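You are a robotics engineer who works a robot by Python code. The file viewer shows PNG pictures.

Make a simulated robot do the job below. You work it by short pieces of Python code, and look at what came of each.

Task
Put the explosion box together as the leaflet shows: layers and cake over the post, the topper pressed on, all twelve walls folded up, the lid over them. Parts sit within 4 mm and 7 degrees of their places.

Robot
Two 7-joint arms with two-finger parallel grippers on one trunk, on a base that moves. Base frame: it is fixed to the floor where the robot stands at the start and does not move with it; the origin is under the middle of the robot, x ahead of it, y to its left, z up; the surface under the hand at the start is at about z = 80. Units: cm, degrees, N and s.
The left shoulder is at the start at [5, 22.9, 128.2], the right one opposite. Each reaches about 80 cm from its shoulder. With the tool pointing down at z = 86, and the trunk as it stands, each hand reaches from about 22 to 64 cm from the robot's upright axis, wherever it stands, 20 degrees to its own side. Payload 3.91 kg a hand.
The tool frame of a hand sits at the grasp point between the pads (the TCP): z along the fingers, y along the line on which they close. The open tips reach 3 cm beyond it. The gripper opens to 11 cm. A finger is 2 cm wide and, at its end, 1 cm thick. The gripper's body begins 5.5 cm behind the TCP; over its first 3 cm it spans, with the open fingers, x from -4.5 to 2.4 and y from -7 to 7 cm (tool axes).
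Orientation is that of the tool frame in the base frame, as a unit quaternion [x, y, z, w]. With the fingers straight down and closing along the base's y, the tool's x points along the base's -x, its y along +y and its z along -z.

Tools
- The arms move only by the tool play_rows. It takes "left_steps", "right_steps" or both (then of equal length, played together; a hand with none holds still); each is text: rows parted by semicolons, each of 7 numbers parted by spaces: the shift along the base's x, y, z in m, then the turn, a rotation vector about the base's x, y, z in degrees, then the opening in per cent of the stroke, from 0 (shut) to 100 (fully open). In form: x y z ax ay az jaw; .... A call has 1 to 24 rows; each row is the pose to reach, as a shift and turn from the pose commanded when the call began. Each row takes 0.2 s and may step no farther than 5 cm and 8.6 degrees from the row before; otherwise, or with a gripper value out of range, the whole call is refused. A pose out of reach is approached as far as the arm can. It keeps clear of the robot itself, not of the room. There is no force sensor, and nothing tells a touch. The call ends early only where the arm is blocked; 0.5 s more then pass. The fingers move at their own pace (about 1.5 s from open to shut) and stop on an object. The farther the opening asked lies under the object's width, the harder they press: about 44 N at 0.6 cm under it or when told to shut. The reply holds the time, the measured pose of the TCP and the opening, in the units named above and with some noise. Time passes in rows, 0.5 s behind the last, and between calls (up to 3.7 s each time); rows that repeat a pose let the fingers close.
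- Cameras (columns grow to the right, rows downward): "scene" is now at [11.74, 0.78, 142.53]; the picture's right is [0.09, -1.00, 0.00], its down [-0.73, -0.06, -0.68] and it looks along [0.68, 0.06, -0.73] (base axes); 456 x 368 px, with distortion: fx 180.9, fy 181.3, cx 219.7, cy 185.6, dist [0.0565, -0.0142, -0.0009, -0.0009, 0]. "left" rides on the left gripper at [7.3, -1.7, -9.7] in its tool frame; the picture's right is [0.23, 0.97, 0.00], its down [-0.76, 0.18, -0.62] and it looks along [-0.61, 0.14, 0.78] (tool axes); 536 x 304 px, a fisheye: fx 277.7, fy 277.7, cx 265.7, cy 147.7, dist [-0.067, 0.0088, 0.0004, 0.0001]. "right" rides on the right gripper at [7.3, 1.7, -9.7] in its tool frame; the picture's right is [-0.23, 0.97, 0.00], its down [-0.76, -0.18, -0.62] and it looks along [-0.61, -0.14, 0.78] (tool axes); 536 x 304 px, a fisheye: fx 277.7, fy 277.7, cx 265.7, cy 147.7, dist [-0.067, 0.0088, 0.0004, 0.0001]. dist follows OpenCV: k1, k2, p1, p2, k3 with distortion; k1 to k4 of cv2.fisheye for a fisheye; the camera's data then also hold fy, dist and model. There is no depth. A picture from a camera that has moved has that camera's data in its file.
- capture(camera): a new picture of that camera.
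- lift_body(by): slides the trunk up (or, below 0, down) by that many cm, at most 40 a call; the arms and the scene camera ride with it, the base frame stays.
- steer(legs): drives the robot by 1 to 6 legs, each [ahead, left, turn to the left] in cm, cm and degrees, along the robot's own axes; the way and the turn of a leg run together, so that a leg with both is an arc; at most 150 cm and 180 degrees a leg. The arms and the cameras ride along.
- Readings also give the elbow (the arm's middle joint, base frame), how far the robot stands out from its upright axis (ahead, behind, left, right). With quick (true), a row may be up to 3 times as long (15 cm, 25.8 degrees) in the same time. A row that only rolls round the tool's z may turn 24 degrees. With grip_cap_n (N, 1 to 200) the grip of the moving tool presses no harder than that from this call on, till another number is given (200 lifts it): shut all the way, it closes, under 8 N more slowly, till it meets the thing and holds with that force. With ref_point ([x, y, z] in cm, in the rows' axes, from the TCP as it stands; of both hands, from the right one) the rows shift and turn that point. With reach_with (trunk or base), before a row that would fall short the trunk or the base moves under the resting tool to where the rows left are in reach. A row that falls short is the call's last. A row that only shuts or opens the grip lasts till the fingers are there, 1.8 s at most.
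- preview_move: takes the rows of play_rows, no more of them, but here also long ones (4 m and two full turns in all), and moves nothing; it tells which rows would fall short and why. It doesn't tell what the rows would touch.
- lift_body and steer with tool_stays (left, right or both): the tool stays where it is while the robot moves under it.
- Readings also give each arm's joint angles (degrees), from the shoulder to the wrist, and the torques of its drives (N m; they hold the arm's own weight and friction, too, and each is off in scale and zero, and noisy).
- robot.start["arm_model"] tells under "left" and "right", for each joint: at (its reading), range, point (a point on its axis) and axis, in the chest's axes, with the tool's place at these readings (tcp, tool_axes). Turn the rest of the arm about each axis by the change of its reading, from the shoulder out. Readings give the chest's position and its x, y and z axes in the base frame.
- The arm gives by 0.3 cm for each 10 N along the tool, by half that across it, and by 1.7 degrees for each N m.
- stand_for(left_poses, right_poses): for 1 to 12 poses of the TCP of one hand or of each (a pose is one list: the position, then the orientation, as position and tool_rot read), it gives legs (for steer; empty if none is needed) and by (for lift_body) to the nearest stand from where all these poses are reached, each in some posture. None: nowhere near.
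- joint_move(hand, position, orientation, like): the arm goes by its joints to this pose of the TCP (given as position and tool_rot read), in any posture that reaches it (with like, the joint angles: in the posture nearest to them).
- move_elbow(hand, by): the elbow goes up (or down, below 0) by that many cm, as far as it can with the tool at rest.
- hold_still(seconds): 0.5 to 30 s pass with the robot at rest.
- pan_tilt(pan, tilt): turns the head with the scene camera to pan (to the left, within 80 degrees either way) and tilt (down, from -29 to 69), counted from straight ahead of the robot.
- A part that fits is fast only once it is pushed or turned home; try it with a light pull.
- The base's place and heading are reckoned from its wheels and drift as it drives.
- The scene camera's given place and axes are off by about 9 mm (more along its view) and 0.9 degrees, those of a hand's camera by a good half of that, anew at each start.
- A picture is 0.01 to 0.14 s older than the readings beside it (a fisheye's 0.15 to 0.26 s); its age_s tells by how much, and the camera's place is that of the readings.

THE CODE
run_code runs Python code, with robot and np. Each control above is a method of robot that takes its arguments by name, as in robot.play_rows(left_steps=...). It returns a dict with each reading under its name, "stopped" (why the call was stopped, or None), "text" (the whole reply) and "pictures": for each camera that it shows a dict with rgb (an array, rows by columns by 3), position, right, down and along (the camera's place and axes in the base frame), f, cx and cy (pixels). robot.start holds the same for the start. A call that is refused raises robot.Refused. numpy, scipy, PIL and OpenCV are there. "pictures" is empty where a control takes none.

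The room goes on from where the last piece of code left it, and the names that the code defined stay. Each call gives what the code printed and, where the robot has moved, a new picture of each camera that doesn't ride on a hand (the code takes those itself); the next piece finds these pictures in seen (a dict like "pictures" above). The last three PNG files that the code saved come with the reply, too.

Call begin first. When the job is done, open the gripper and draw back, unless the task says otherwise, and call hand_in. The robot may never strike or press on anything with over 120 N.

Request:
begin()

```text
The code runs in /workdir/runs/start0.
time_s: 0.0
left_position: [51.33, 19.25, 109.51]
left_tool_rot: [-0.001, 1.0, 0.0, 0.0]
left_finger_gap: 11.0
left_joint angles: [91.4, 38.7, -91.4, 88.3, -88.9, 89.5, -130.4]
left_joint torques: [14.66, -1.26, 7.24, -0.05, 0.12, 0.25, 0.04]
left_elbow: [30.31, 40.62, 128.82]
right_position: [54.27, -22.73, 101.37]
right_tool_rot: [0.0, 1.0, 0.0, 0.001]
right_finger_gap: 11.0
right_joint angles: [46.9, -19.1, 25.4, 78.2, -34.5, -114.8, -21.3]
right_joint torques: [14.18, -1.14, -2.56, 4.44, 0.08, -0.04, -0.03]
right_elbow: [27.86, -13.83, 109.22]
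trunk travel left (down, up): [-50.2, 0.1]
robot x, y, heading: [0.17, -0.33, 0.1]
stands out: [58.7, 29.5, 47.0, 29.7]
chest position: [-0.02, -0.03, 128.27]
chest axes: [[1.0, 0.0, 0.0], [0.0, 1.0, 0.0], [0.0, 0.0, 1.0]]
head pan, tilt: [5.0, 46.9]
at 0 s; pictures: scene
```

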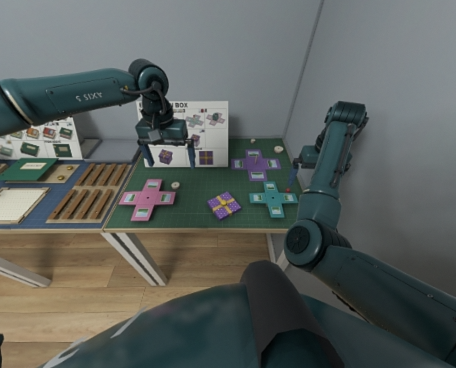

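```python
from PIL import Image
import cv2, json
print(robot.start.keys())
print(robot.start['arm_model'])
def save(p,name,s=2):
    im=Image.fromarray(p['rgb']); im=im.resize((im.width*s,im.height*s),Image.LANCZOS); im.save(name)
for c in ['scene','left','right']:
    r=robot.capture(camera=c)
    p=r['pictures'][c]
    save(p,c+'.png',3 if c=='scene' else 2)
    print({k:v for k,v in p.items() if k!='rgb'})
print(r['text'])
```

```text
dict_keys(['stopped', 'text', 'time_s', 'left_position', 'left_tool_rot', 'left_finger_gap', 'left_joint angles', 'left_joint torques', 'left_elbow', 'right_position', 'right_tool_rot', 'right_finger_gap', 'right_joint angles', 'right_joint torques', 'right_elbow', 'trunk travel left (down, up)', 'robot x, y, heading', 'stands out', 'chest position', 'chest axes', 'head pan, tilt', 'pictures', 'arm_model'])
{'left': {'at': [91.38, 38.75, -91.39, 88.34, -88.9, 89.5, -130.41], 'range': [[-66.0, 170.0], [-23.0, 147.0], [-147.0, 147.0], [2.0, 144.0], [-164.0, 164.0], [-115.0, 115.0], [-172.0, 172.0]], 'point': [[5.0, 16.46, 0.0], [5.0, 22.9, 0.0], [12.25, 28.72, 0.17], [30.42, 40.74, 0.56], [38.17, 34.73, 0.52], [51.4, 19.2, 0.34], [51.4, 19.2, -5.16]], 'axis': [[0.0, -1.0, 0.0], [-0.024, 0.0, 0.9997], [-0.7797, -0.6259, -0.0187], [0.0088, 0.0189, -0.9998], [-0.6484, 0.7613, 0.0087], [0.7613, 0.6484, -0.0002], [0.0002, 0.0002, 1.0]], 'slides': [False, False, False, False, False, False, False], 'tcp': [51.39, 19.2, -18.66], 'tool_axes': [[-1.0, -0.0003, 0.0002], [-0.0003, 1.0, -0.0002], [-0.0002, -0.0002, -1.0]]}, 'right': {'at': [46.86, -19.05, 25.39, 78.24, -34.54, -114.83, -21.34], 'range': [[-66.0, 170.0], [-23.0, 147.0], [-147.0, 147.0], [2.0, 144.0], [-164.0, 164.0], [-115.0, 115.0], [-172.0, 172.0]], 'point': [[5.0, -16.46, 0.0], [5.0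, -22.9, 0.0], [11.41, -19.86, -6.01], [27.82, -13.59, -18.91], [36.99, -15.96, -16.37], [54.24, -22.69, -7.81], [54.24, -22.69, -13.31]], 'axis': [[0.0, -1.0, 0.0], [-0.6838, 0.0, -0.7297], [0.6897, 0.3264, -0.6463], [-0.078, -0.8539, -0.5145], [0.8453, -0.3303, 0.4199], [-0.3639, -0.9314, 0.0], [0.0001, 0.0, -1.0]], 'slides': [False, False, False, False, False, False, False], 'tcp': [54.24, -22.69, -26.81], 'tool_axes': [[-1.0, 0.0001, -0.0001], [0.0001, 1.0, 0.0], [0.0001, 0.0, -1.0]]}}
{'position': array([ 11.74,   0.78, 142.53]), 'right': array([ 0.0875, -0.9962,  0.    ]), 'down': array([-0.7275, -0.0639, -0.6831]), 'along': array([ 0.6805,  0.0597, -0.7303]), 'f': 180.9, 'cx': 219.7, 'cy': 185.6, 'fy': 181.3, 'dist': array([ 0.0565, -0.0142, -0.0009, -0.0009,  0.    ]), 'model': 'radial', 'age_s': 0.027}
{'position': array([ 44.16,  17.34, 119.25]), 'right': array([-2.280e-01,  9.737e-01,  8.000e-04]), 'down': array([0.7622, 0.178 , 0.6224]), 'along': array([ 0.6059,  0.1425, -0.7827]), 'f': 277.7, 'cx': 265.7, 'cy': 147.7, 'fy': 277.7, 'dist': array([-0.067 ,  0.0088,  0.0004,  0.0001]), 'model': 'fisheye', 'age_s': 0.19}
{'position': array([ 47.01, -21.  , 111.18]), 'right': array([2.285e-01, 9.735e-01, 1.000e-04]), 'down': array([ 0.7607, -0.1785,  0.6241]), 'along': array([ 0.6075, -0.1425, -0.7813]), 'f': 277.7, 'cx': 265.7, 'cy': 147.7, 'fy': 277.7, 'dist': array([-0.067 ,  0.0088,  0.0004,  0.0001]), 'model': 'fisheye', 'age_s': 0.212}
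taken
at 0 s; pictures: scene.png, left.png, right.png
```

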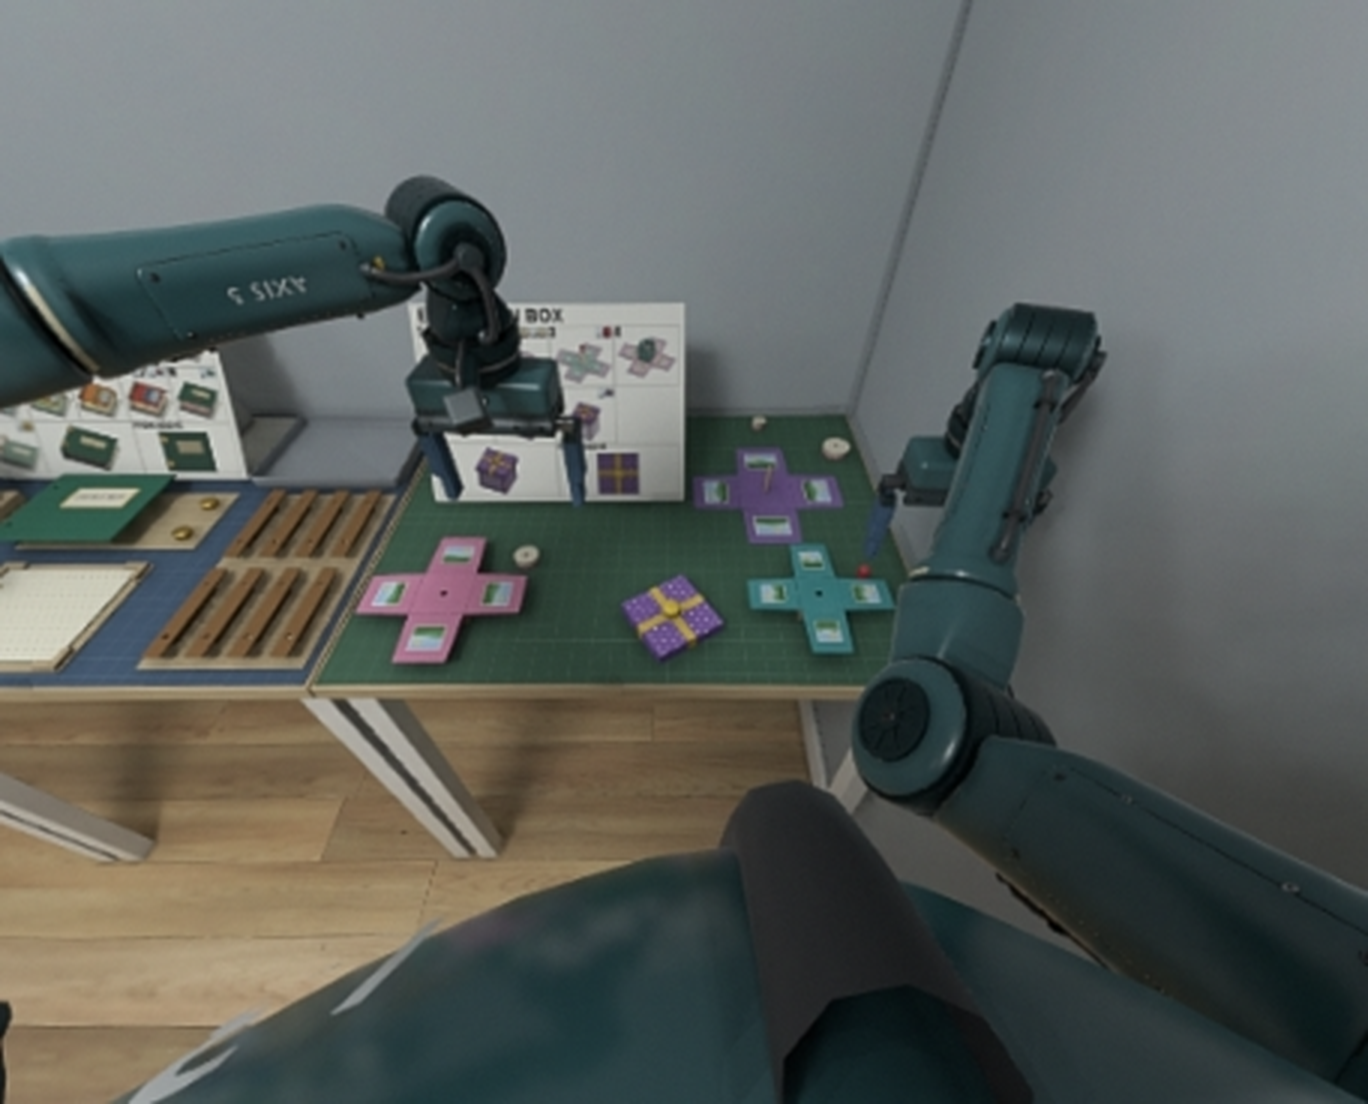

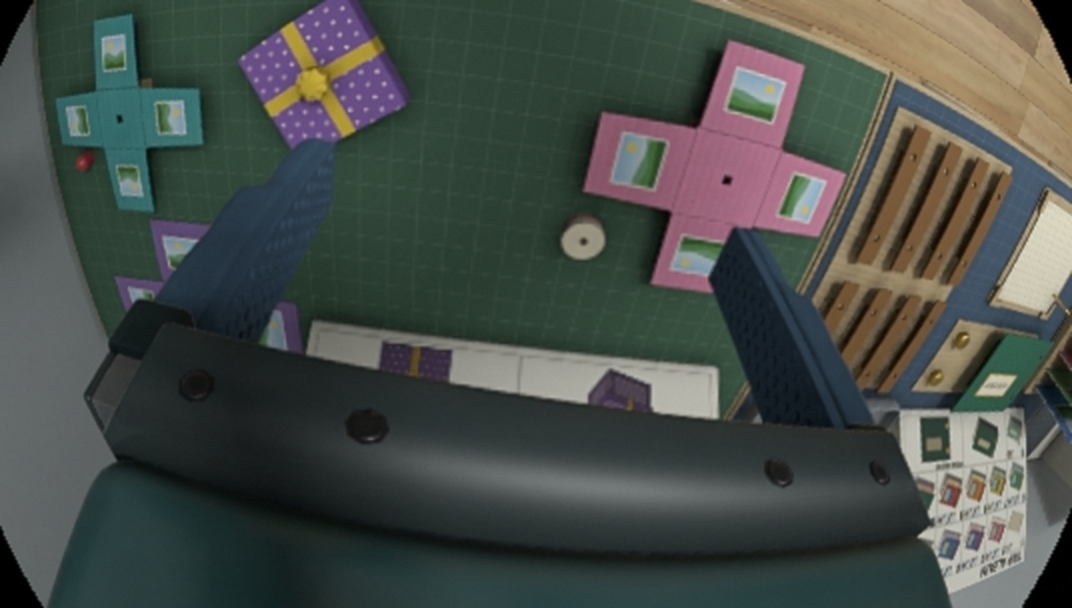

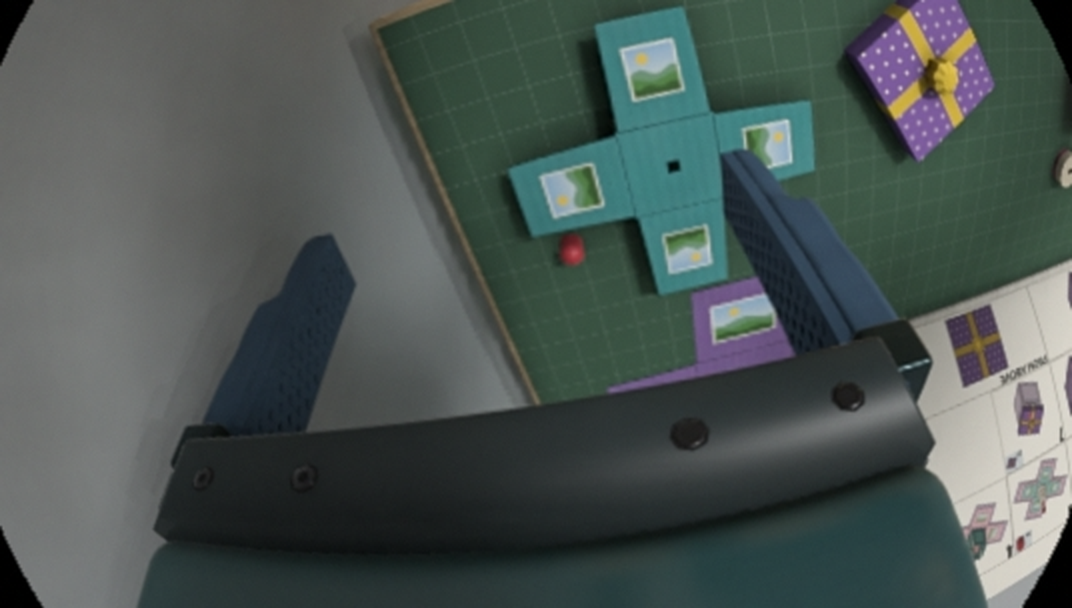

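```python
from scipy.spatial.transform import Rotation as Rot, Slerp
np.set_printoptions(precision=2,suppress=True,linewidth=150)
def Kof(p): return np.array([[p['f'],0,p['cx']],[0,p.get('fy',p['f']),p['cy']],[0,0,1.]])
def Rof(p): return np.array([p['right'],p['down'],p['along']]).T
def ray(p,uv):
    uv=np.array(uv,float).reshape(-1,1,2)
    if p['model']=='fisheye': n=cv2.fisheye.undistortPoints(uv,Kof(p),np.array(p['dist'],float))
    else: n=cv2.undistortPoints(uv,Kof(p),np.array(p['dist'],float))
    n=n.reshape(-1,2); d=np.c_[n,np.ones(len(n))]@Rof(p).T
    return d/np.linalg.norm(d,axis=1)[:,None]
def onz(p,uv,z):
    d=ray(p,uv); t=(z-p['position'][2])/d[:,2]
    return p['position']+d*t[:,None]
def proj(p,X):
    X=np.array(X,float).reshape(-1,3); c=(X-p['position'])@Rof(p)
    if p['model']=='fisheye':
        r=np.hypot(c[:,0],c[:,1]); th=np.arctan2(r,c[:,2]); k=p['dist']
        td=th*(1+k[0]*th**2+k[1]*th**4+k[2]*th**6+k[3]*th**8)
        s=td/np.maximum(r,1e-9)
        return np.c_[c[:,0]*s*p['f']+p['cx'],c[:,1]*s*p['fy']+p['cy']]
    u,_=cv2.projectPoints(c.reshape(-1,1,3),np.zeros(3),np.zeros(3),Kof(p),np.array(p['dist'],float))
    return u.reshape(-1,2)
def cap(c):
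    return robot.capture(camera=c)['pictures'][c]
ps=cap('scene'); pl=cap('left'); pr=cap('right')
for n,uv in dict(pinkhole=(443,593),tealhole=(818,593),postbase=(768,492),lid=(672,612),cakeA=(526,556),cakeB=(836,447),cakeC=(759,423),cherry=(864,571),leafL=(435,500),leafR=(684,500),tableNL=(315,688),tableFR=(846,415)).items():
    print(n,onz(ps,np.array(uv)/3,80))
print('L pink',onz(pl,(727/2,180/2),80),'teal',onz(pl,(119/2,118/2),80),'cake',onz(pl,(583/2,241/2),82))
print('R teal',onz(pr,(673/2,166/2),80),'cherry',onz(pr,(572/2,250/2),81))
```

```text
pinkhole [[59.95 36.94 80.  ]]
tealhole [[ 64.77 -18.17  80.  ]]
postbase [[ 87.29 -11.94  80.  ]]
lid [[59.35  3.09 80.  ]]
cakeA [[68.34 26.77 80.  ]]
cakeB [[101.76 -25.55  80.  ]]
cakeC [[108.83 -11.12  80.  ]]
cherry [[ 69.78 -25.6   80.  ]]
leafL [[79.96 45.63 80.  ]]
leafR [[83.89  2.74 80.  ]]
tableNL [[43.61 47.19 80.  ]]
tableFR [[113.1  -28.99  80.  ]]
L pink [[59.06 37.4  80.  ]] teal [[ 62.76 -17.61  80.  ]] cake [[66.64 26.88 82.  ]]
R teal [[ 63.12 -15.59  80.  ]] cherry [[ 67.38 -23.04  81.  ]]
at 0 s; pictures: none, as the robot has not moved
```

```python
R0=Rot.from_quat([0,1,0,0])
def ori(yaw=0,pitch=0,roll=0):
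    # pitch>0: fingers point forward (of yawed frame)
    return Rot.from_euler('z',yaw,degrees=True)*Rot.from_euler('y',-pitch,degrees=True)*Rot.from_euler('x',roll,degrees=True)*R0
S={}
last={}
def upd(r):
    for k,v in r.items():
        if k not in('pictures',): last[k]=v
    return r
upd(robot.start)
def meas(h): return np.array(last[h+'_position'],float),Rot.from_quat(last[h+'_tool_rot'])
def sync(h=None):
    for hh in ([h] if h else ['left','right']):
        p,R=meas(hh); S[hh]=dict(p=p,R=R,j=S.get(hh,{}).get('j',100))
sync()
def mkrows(h,wps,step=4.0,ang=7.5):
    # wps: list of (p,R,jaw[,n]) absolute
    p,R,j=S[h]['p'],S[h]['R'],S[h]['j']; out=[]
    for w in wps:
        p1=p if w[0] is None else np.array(w[0],float); R1=R if w[1] is None else w[1]; j1=j if w[2] is None else w[2]
        rv=(R1*R.inv()).as_rotvec()
        n=int(max(1,np.ceil(np.linalg.norm(p1-p)/step),np.ceil(np.degrees(np.linalg.norm(rv))/ang)))
        if len(w)>3: n=max(n,w[3])
        for i in range(1,n+1):
            t=i/n; out.append((p+(p1-p)*t,Rot.from_rotvec(rv*t)*R,j1))
        p,R,j=p1,R1,j1
    return out
def rowtxt(h,rows):
    p0,Rr=S[h]['p'],S[h]['R']
    return '; '.join('%.5f %.5f %.5f %.3f %.3f %.3f %.1f'%(*((p-p0)/100),*np.degrees((R*Rr.inv()).as_rotvec()),j) for p,R,j in rows)
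def play(h,rows,verbose=True,**kw):
    r=None
    for i in range(0,len(rows),24):
        ch=rows[i:i+24]
        r=upd(robot.play_rows(**{h+'_steps':rowtxt(h,ch)},**kw))
        S[h]=dict(p=ch[-1][0],R=ch[-1][1],j=ch[-1][2])
        p,R=meas(h); e=p-S[h]['p']; ea=np.degrees((R*S[h]['R'].inv()).as_rotvec())
        if r['stopped'] or np.linalg.norm(e)>1.0 or np.linalg.norm(ea)>3:
            print('!!',r['stopped'],'err',e,ea); print(r['text'][:600])
            sync(h); r['bad']=True; return r
    if verbose: print(h,'at',p,'err',e,'ang',ea,'gap',last[h+'_finger_gap'],'t',last['time_s'])
    return r
def go(h,p=None,R=None,j=None,step=4.0,ang=7.5,n=1,**kw):
    return play(h,mkrows(h,[(p,R,j,n)],step,ang),**kw)
def path(h,wps,step=4.0,ang=7.5,**kw):
    return play(h,mkrows(h,wps,step,ang),**kw)
def prev(h,wps):
    p0=[(np.array(w[0],float),w[1],100) for w in wps]
    r=robot.preview_move(**{h+'_steps':rowtxt(h,p0)}); print(r['text'])
def show(p,name,s=2,flip=False,crop=None):
    a=p['rgb']
    if crop: a=a[crop[1]:crop[3],crop[0]:crop[2]]
    im=Image.fromarray(a); im=im.resize((int(im.width*s),int(im.height*s)),Image.LANCZOS)
    if flip: im=im.rotate(180)
    im.save(name)
r=go('left',[56,26,112],ori(0,40))
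print(r['text'])
p=cap('left'); show(p,'a.png',2.5,True)
```

```text
left at [ 56.15  26.01 112.  ] err [0.15 0.01 0.  ] ang [ 0.11 -0.13  0.04] gap 11.0 t 1.7
time_s: 1.7
left_position: [56.15, 26.01, 112.0]
left_tool_rot: [0.0, 0.939, 0.001, 0.343]
left_finger_gap: 11.0
left_joint angles: [89.1, 57.4, -91.7, 108.3, -125.0, 64.3, -120.5]
left_joint torques: [12.21, -1.32, 7.56, 0.54, -0.44, -0.02, 0.08]
left_elbow: [23.61, 47.89, 127.88]
right_position: [54.27, -22.73, 101.37]
right_tool_rot: [0.0, 1.0, 0.0, 0.001]
right_finger_gap: 11.0
right_joint angles: [46.9, -19.1, 25.4, 78.2, -34.5, -114.8, -21.3]
right_joint torques: [13.82, -1.51, -2.95, 3.96, 0.01, -0.06, 0.04]
right_elbow: [27.86, -13.83, 109.22]
left joints allow a turn about the tool's z of: [60.0, -340.0]
trunk travel left (down, up): [-50.2, 0.1]
robot x, y, heading: [0.17, -0.33, 0.1]
stands out: [58.8, 29.5, 54.2, 29.7]
chest position: [-0.02, -0.03, 128.27]
chest axes: [[1.0, 0.0, 0.0], [0.0, 1.0, 0.0], [0.0, 0.0, 1.0]]
head pan, tilt: [5.0, 46.9]
at 2 s; pictures: scene, a.png
```

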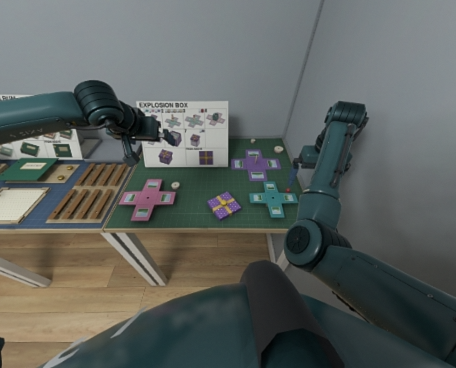

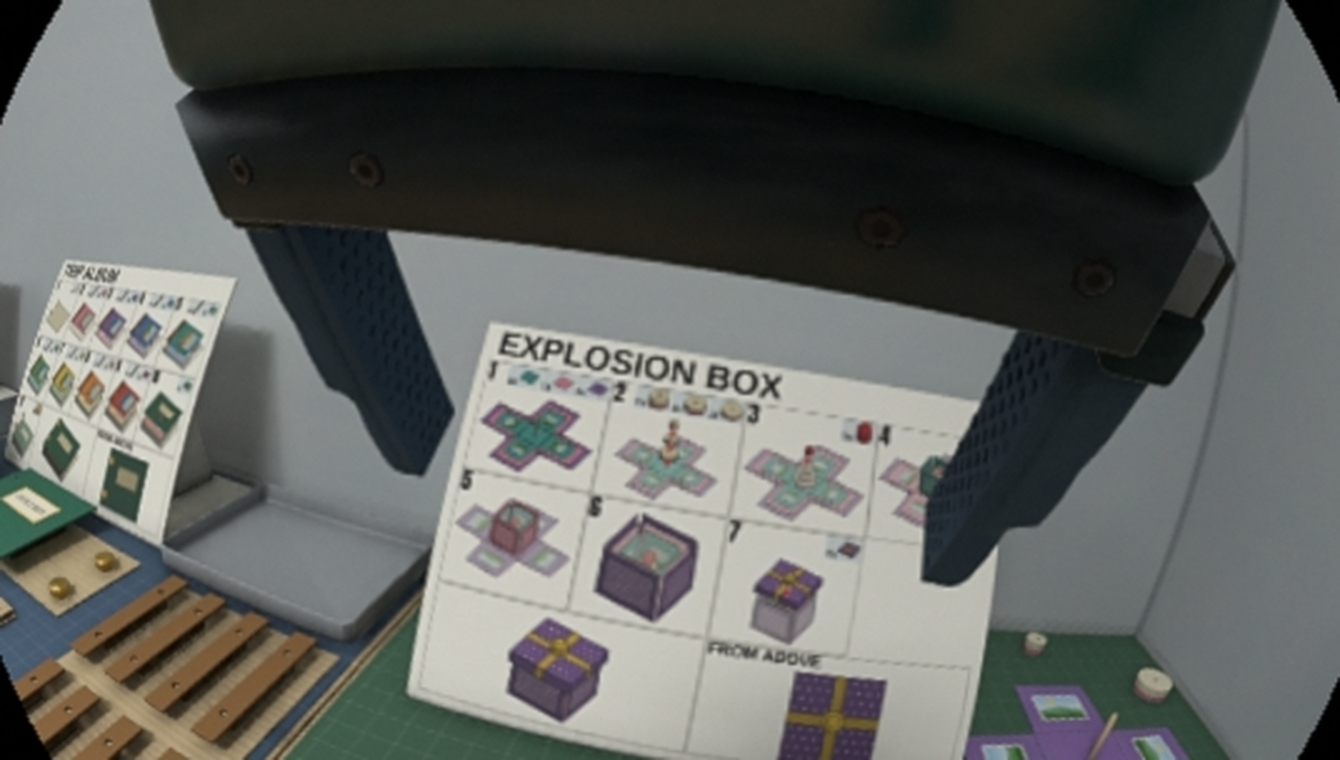

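```python
def tri(obs):
    A=np.zeros((3,3)); b=np.zeros(3); L=[]
    for p,uv in obs:
        d=ray(p,uv)[0]; M=np.eye(3)-np.outer(d,d); A+=M; b+=M@p['position']; L.append((M,p['position']))
    X=np.linalg.solve(A,b)
    return X,[round(float(np.linalg.norm(M@(X-o))),2) for M,o in L]
def uf(uv,s): return (536-uv[0]/s-0.5,304-uv[1]/s-0.5)
ps=seen['scene']
print(tri([(ps,(136.5,101)),(p,uf((490,323),2.5))]))
print(tri([(ps,(144.5,166.5)),(p,uf((409,693),2.5))]))
print(tri([(ps,(836/3,447/3)),(p,uf((1153,683),2.5))]))
print(tri([(ps,(759/3,423/3)),(p,uf((1036,641),2.5))]))
r=go('left',[72,27,109],ori(0,45))
p=cap('left'); show(p,'a.png',3,True)
```

```text
(array([ 96.03,  47.54, 106.29]), [0.25, 0.25])
(array([85.19, 49.26, 75.38]), [0.07, 0.07])
(array([101.76, -25.67,  79.45]), [0.45, 0.45])
(array([109.21, -11.19,  79.67]), [0.08, 0.08])
left at [ 72.03  27.07 108.92] err [ 0.03  0.07 -0.08] ang [ 0.36 -0.03  0.03] gap 11.0 t 3.2
at 3 s; pictures: scene, a.png
```

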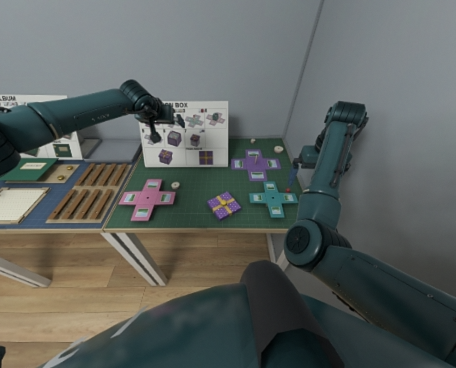

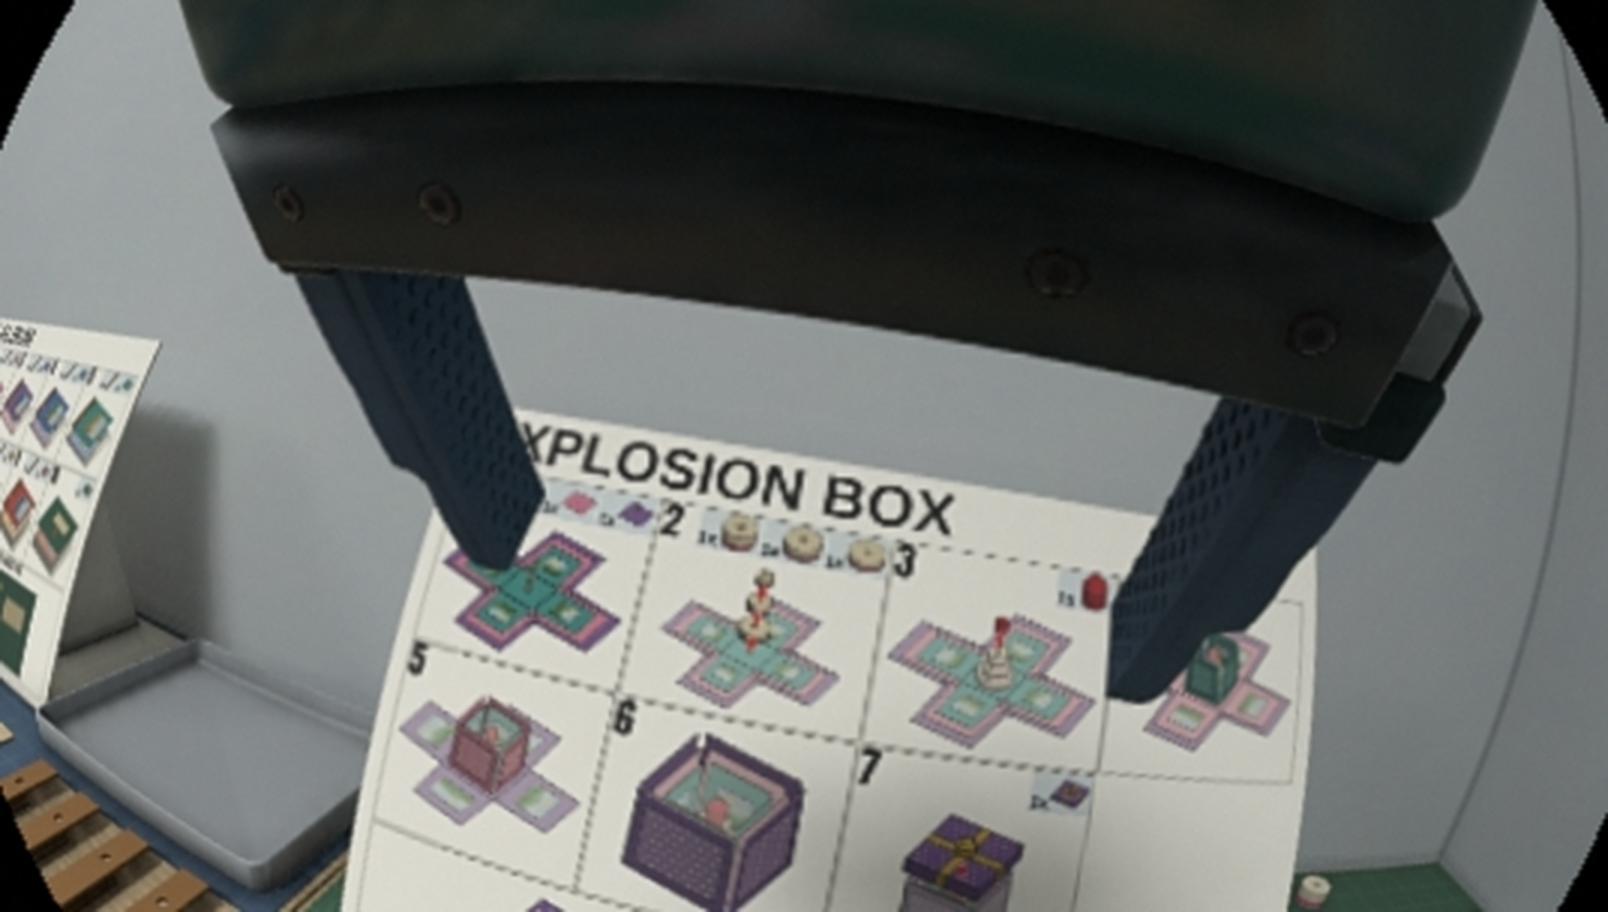

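```python
r=go('left',[77,34,104],ori(0,42))
p=cap('left'); show(p,'a.png',4,True,crop=(100,0,436,190))
r=go('left',[76,20,104],ori(0,42))
p=cap('left'); show(p,'b.png',4,True,crop=(100,0,436,190))
r=go('left',[68,24,98],ori(0,25))
p=cap('left'); show(p,'c.png',3,True,crop=(40,0,496,210))
```

```text
!! None err [-0.76 -0.93  0.7 ] [-0.13 -0.56 -0.3 ]
time_s: 4.1
left_position: [76.24, 33.07, 104.7]
left_tool_rot: [0.002, 0.932, -0.002, 0.363]
left_finger_gap: 11.0
left_joint angles: [81.8, 23.7, -95.0, 28.2, -91.0, 37.2, -172.9]
left_joint torques: [17.85, -0.34, 3.89, 0.03, -0.06, -0.32, 0.08]
left_elbow: [34.25, 33.58, 124.14]
left hand out of reach, approached as far as the arm can: row 3 (row 3: joint 7 at its end (1 is at the shoulder); short by 1.2 cm and 0.0 degrees)
right_position: [54.28, -22.75, 101.35]
right_tool_rot: [0.0, 1.0, 0.0, 0.001]
right_finger_gap: 11.0
right_joint angles: [46.7, -19.1, 25.4, 78.2, -34.5, -114.6, -21.3
left at [ 76.13  20.   103.66] err [ 0.13  0.   -0.34] ang [ 0.01 -0.09  0.62] gap 11.0 t 5.3
left at [68.05 24.06 97.81] err [ 0.05  0.06 -0.19] ang [0.29 0.04 0.3 ] gap 11.0 t 6.5
at 6 s; pictures: scene, a.png, b.png, c.png
```

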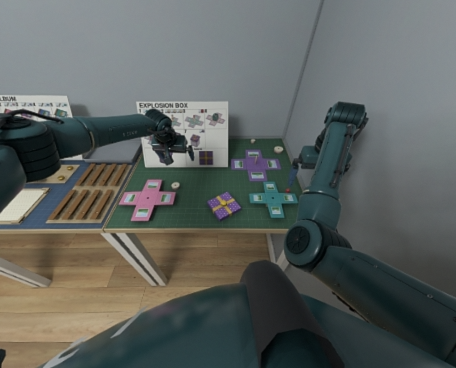

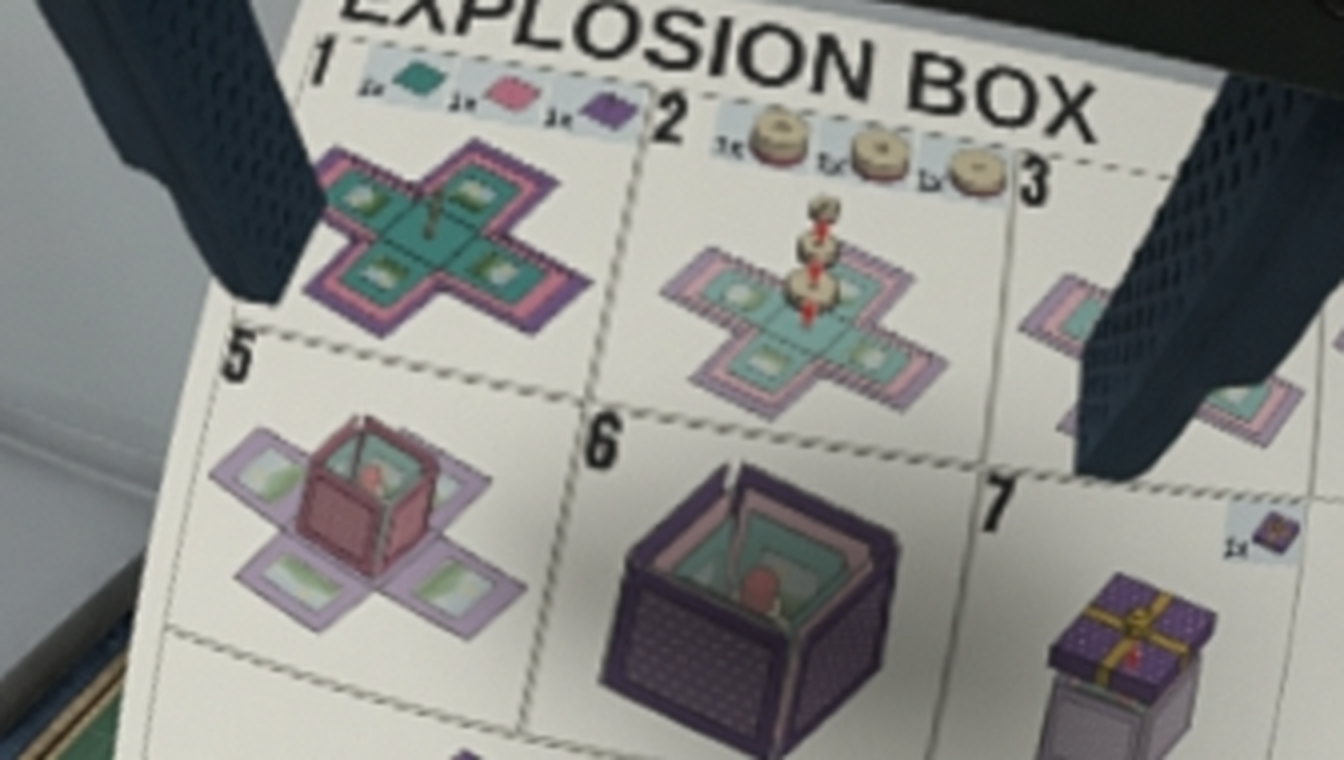

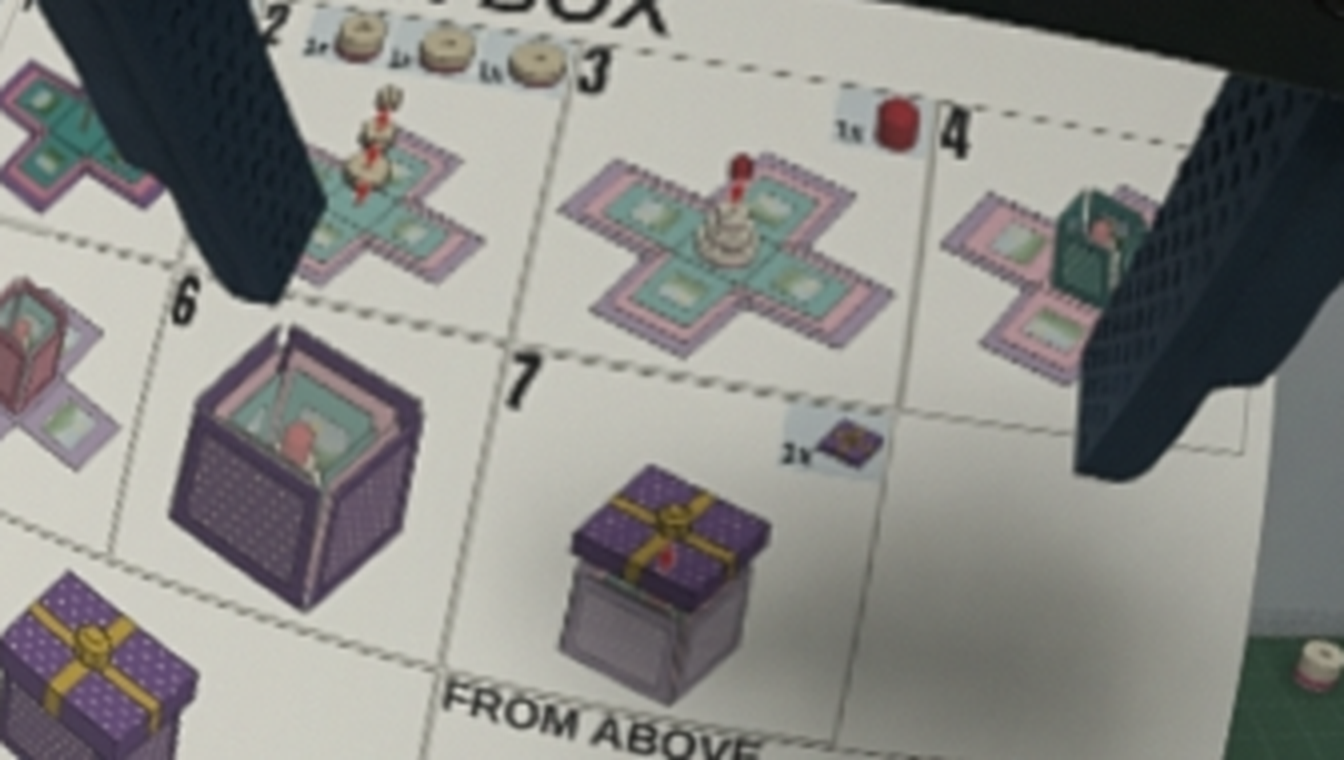

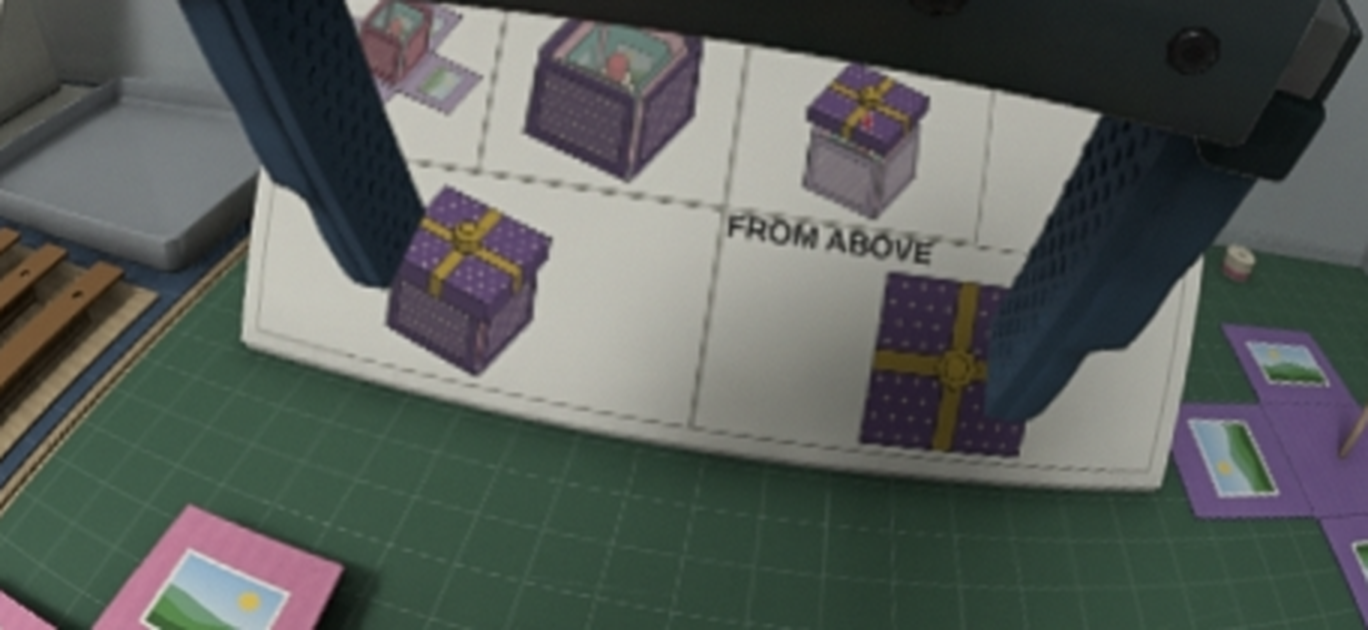

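```python
r=go('left',[58,24,104],ori(0,10))
r=robot.pan_tilt(pan=-60,tilt=55); upd(r)
ps1=cap('scene'); show(ps1,'a.png',2.5)
r=robot.pan_tilt(pan=60,tilt=55); upd(r)
ps2=cap('scene'); show(ps2,'b.png',2.5)
r=robot.pan_tilt(pan=0,tilt=45); upd(r)
print(r['text'])
```

```text
left at [ 58.16  23.93 104.01] err [ 0.16 -0.07  0.01] ang [ 0.58  0.02 -0.06] gap 11.0 t 7.5
time_s: 13.3
left_position: [58.17, 23.92, 103.99]
left_tool_rot: [0.001, 0.996, 0.005, 0.086]
left_finger_gap: 11.0
left_joint angles: [94.1, 37.7, -106.8, 77.2, -90.6, 69.6, -139.6]
left_joint torques: [15.54, -1.28, 6.9, -0.58, -0.02, 0.12, 0.02]
left_elbow: [30.66, 40.43, 129.51]
right_position: [54.27, -22.73, 101.37]
right_tool_rot: [0.0, 1.0, 0.0, 0.001]
right_finger_gap: 11.0
right_joint angles: [47.0, -19.1, 25.4, 78.3, -34.6, -115.0, -21.4]
right_joint torques: [13.91, -1.18, -2.97, 4.36, 0.07, -0.05, -0.05]
right_elbow: [27.97, -13.74, 108.97]
trunk travel left (down, up): [-50.2, 0.1]
robot x, y, heading: [0.17, -0.33, 0.1]
stands out: [61.6, 29.5, 47.3, 29.7]
chest position: [-0.01, 0.02, 128.16]
chest axes: [[1.0, 0.0, 0.0], [0.0, 1.0, 0.0], [0.0, 0.0, 1.0]]
head pan, tilt: [0.0, 44.9]
at 13 s; pictures: scene, a.png, b.png
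```

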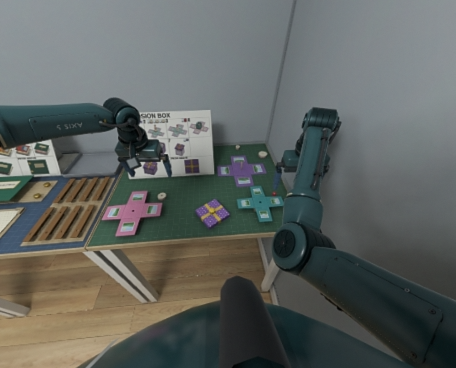

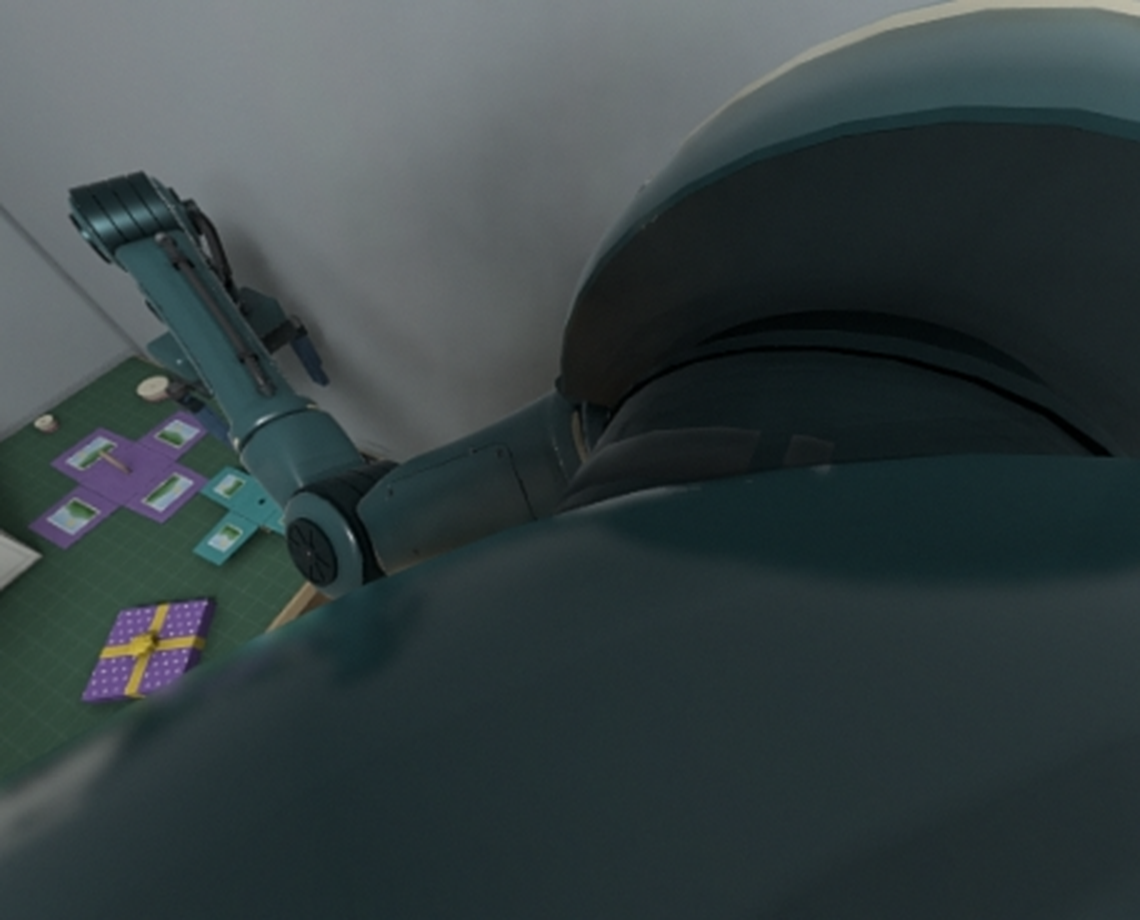

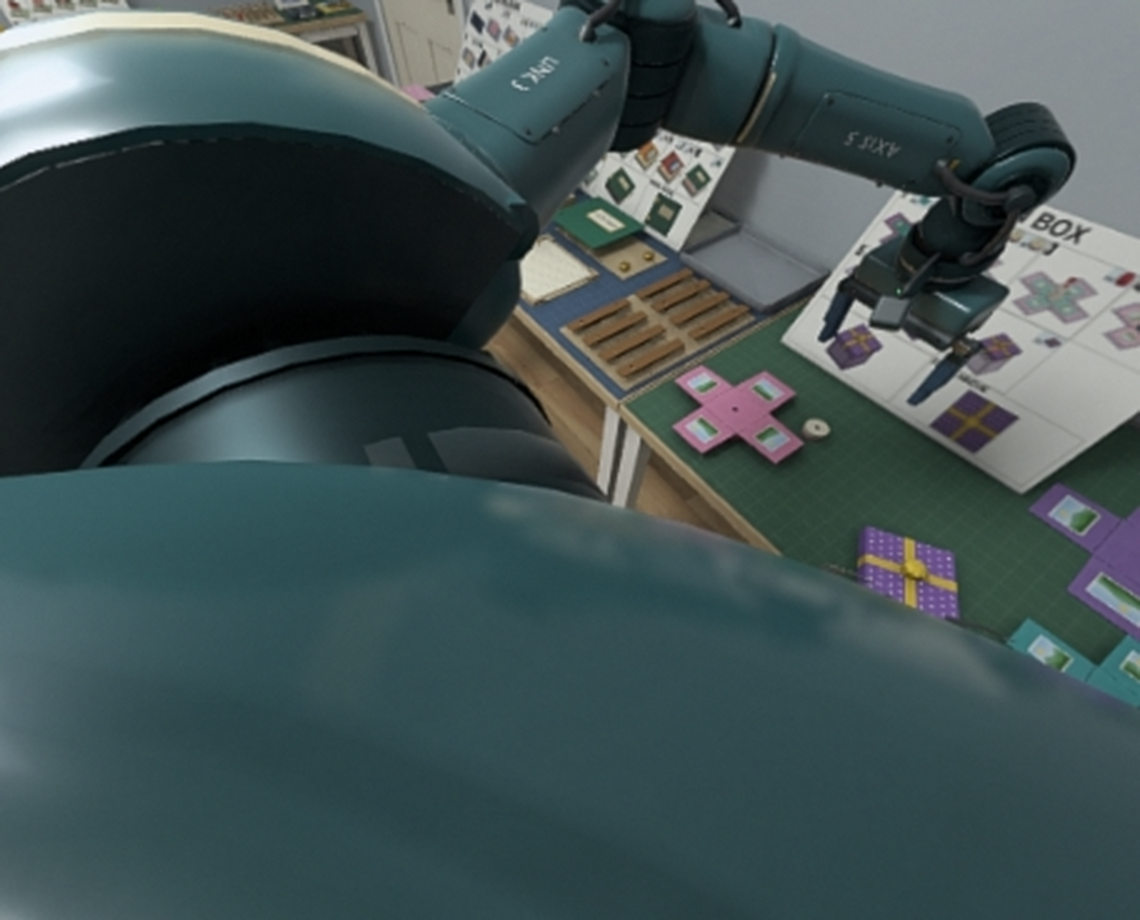

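```python
ps=seen['scene']; show(ps,'a.png',6,crop=(170,130,370,368))
show(ps,'b.png',6,crop=(60,130,260,330))
```

```text
at 13 s; pictures: a.png, b.png
```

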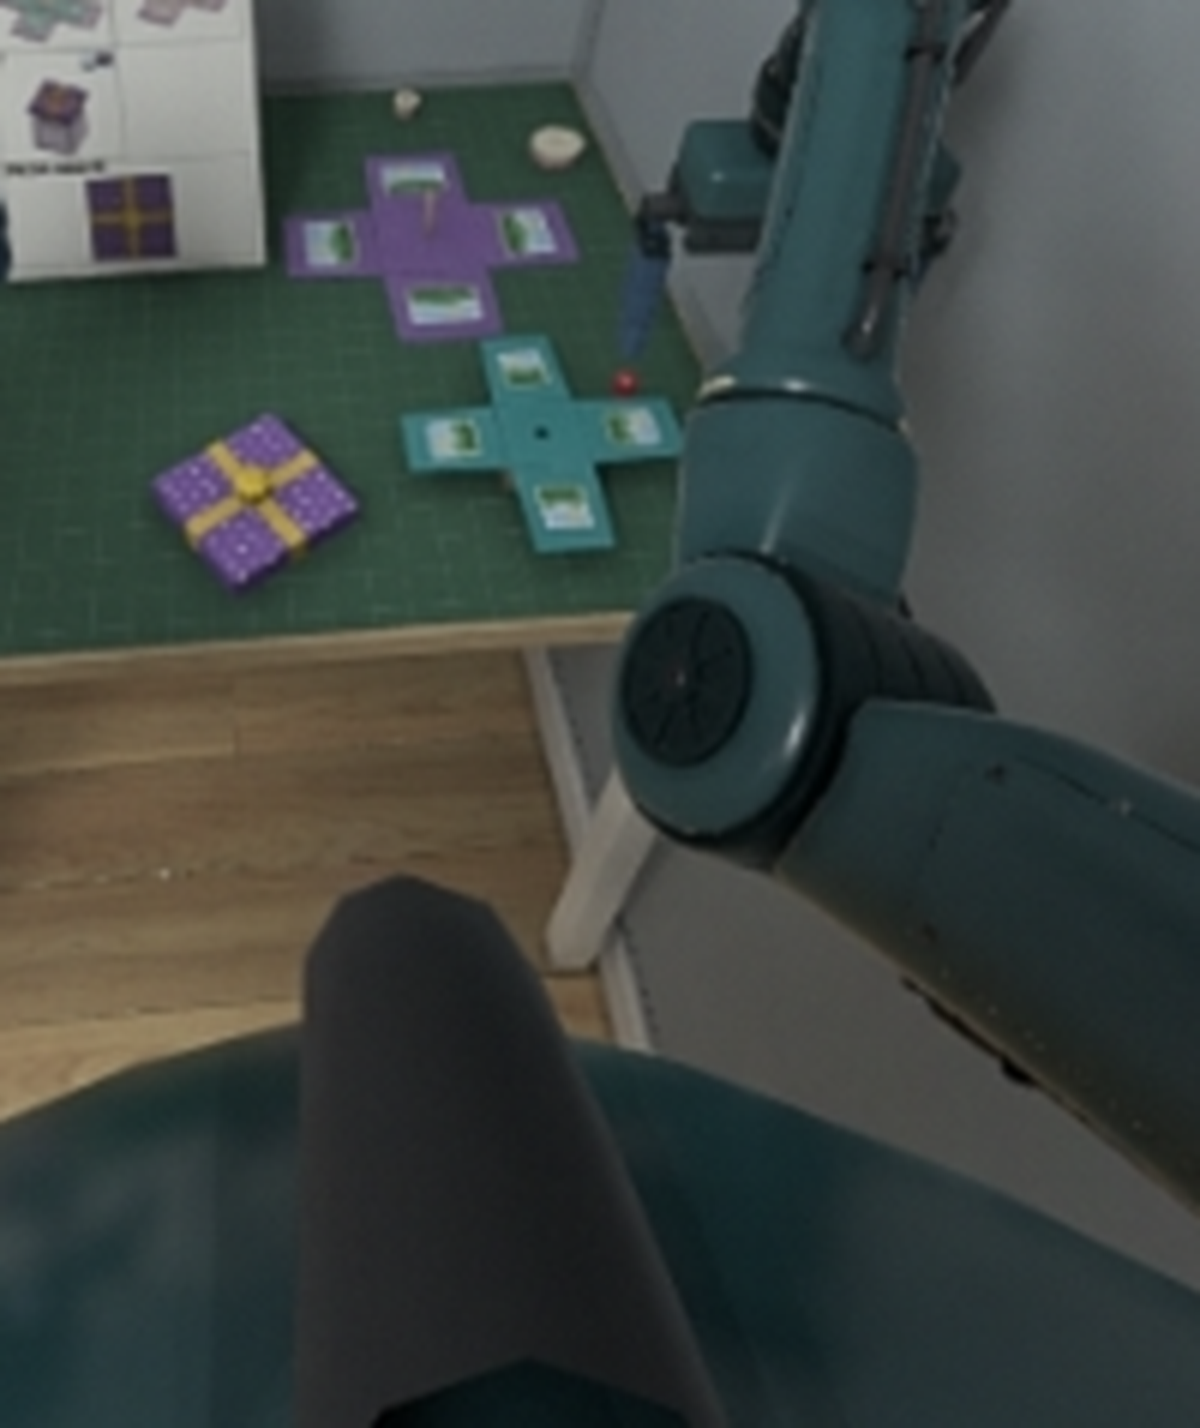

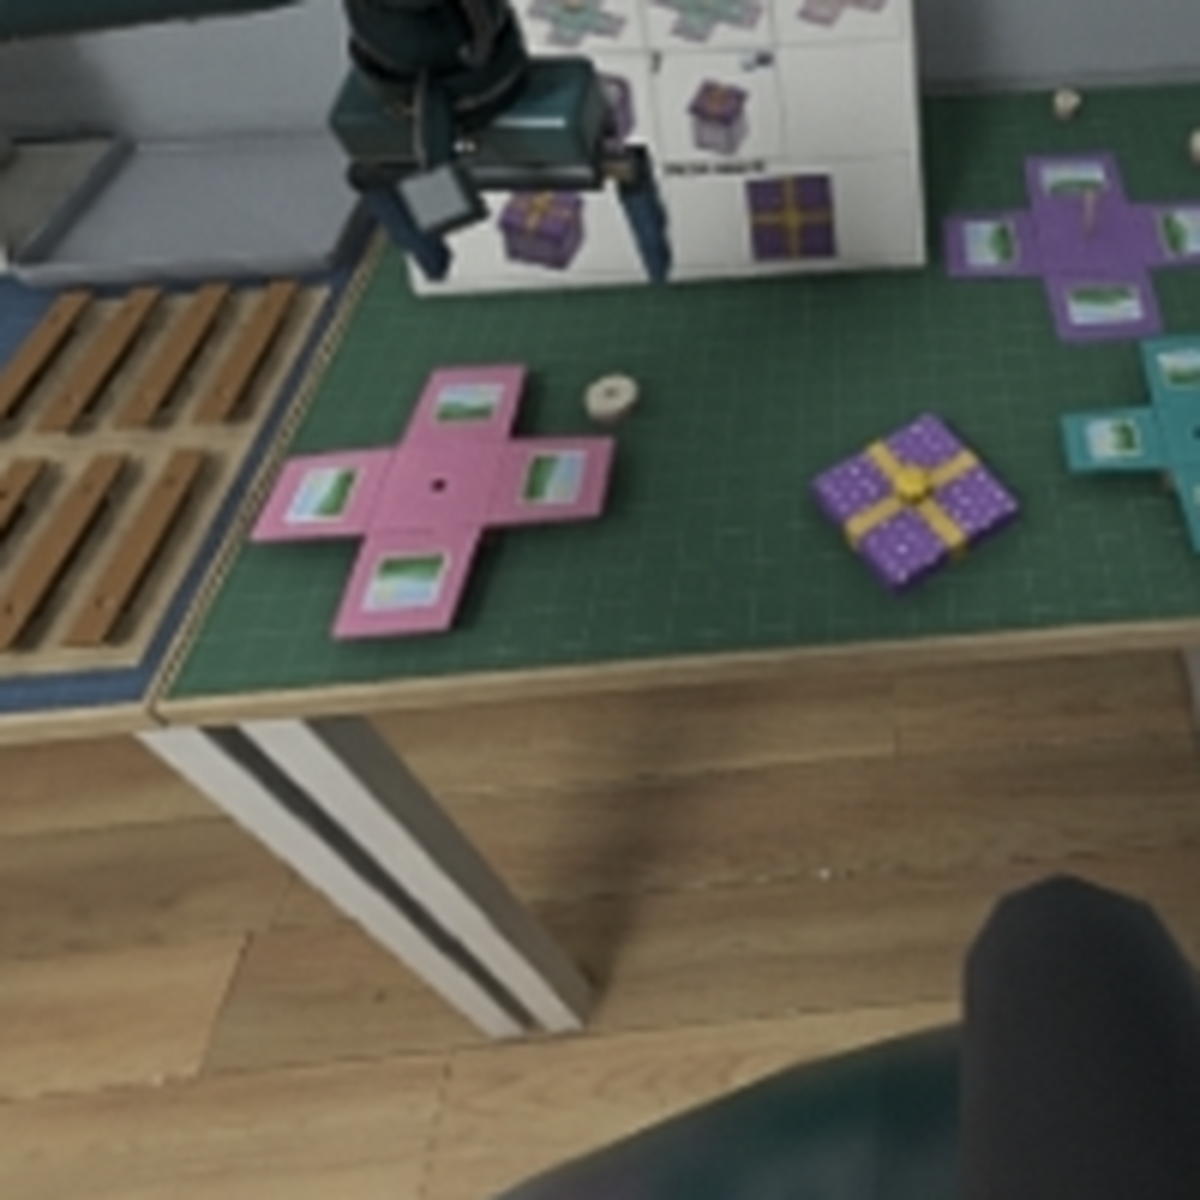

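```python
def uc(uv,s,crop): return (crop[0]+uv[0]/s-0.5,crop[1]+uv[1]/s-0.5)
c1=(170,130);c2=(60,130)
for n,uv,c,z in [('wallfloor',(520,650),c1,0),('wallfloor',(612,1040),c1,0),('legR',(552,970),c1,0),('legR',(596,970),c1,0),('legL',(585,1028),c2,0),('legL',(540,1032),c2,0),('edge',(160,705),c2,80),('edge',(630,618),c1,80),('matR',(700,375),c1,80),('matR',(570,82),c1,80),('leaf',(265,266),c1,80)]:
    print(n,onz(ps,uc(uv,6,c),z))
PK=[]
for pos,R in [([60,37,98],ori(0,0)),([52,37,90],ori(0,35)),([57,30,92],ori(30,15))]:
    r=go('left',pos,R); PK.append(cap('left'))
for i,p in enumerate(PK): show(p,'abc'[i]+'.png',2.5,True)
```

```text
wallfloor [[ 91.38 -31.42   0.  ]]
wallfloor [[ 44.27 -34.65   0.  ]]
legR [[ 51.01 -29.15   0.  ]]
legR [[ 51.07 -34.25   0.  ]]
legL [[45.52 42.12  0.  ]]
legL [[45.21 47.01  0.  ]]
edge [[43.69 47.81 80.  ]]
edge [[ 49.17 -21.21  80.  ]]
matR [[ 70.58 -31.27  80.  ]]
matR [[112.97 -28.44  80.  ]]
leaf [[83.56  3.22 80.  ]]
left at [59.94 37.11 97.93] err [-0.06  0.11 -0.07] ang [0.46 0.   0.11] gap 11.0 t 15.0
left at [52.1  37.1  89.98] err [ 0.1   0.1  -0.02] ang [-0.03  0.09  0.47] gap 11.0 t 16.4
left at [56.98 30.16 91.78] err [-0.02  0.16 -0.22] ang [0.31 0.55 0.36] gap 11.0 t 17.8
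at 18 s; pictures: scene, a.png, b.png, c.png
```

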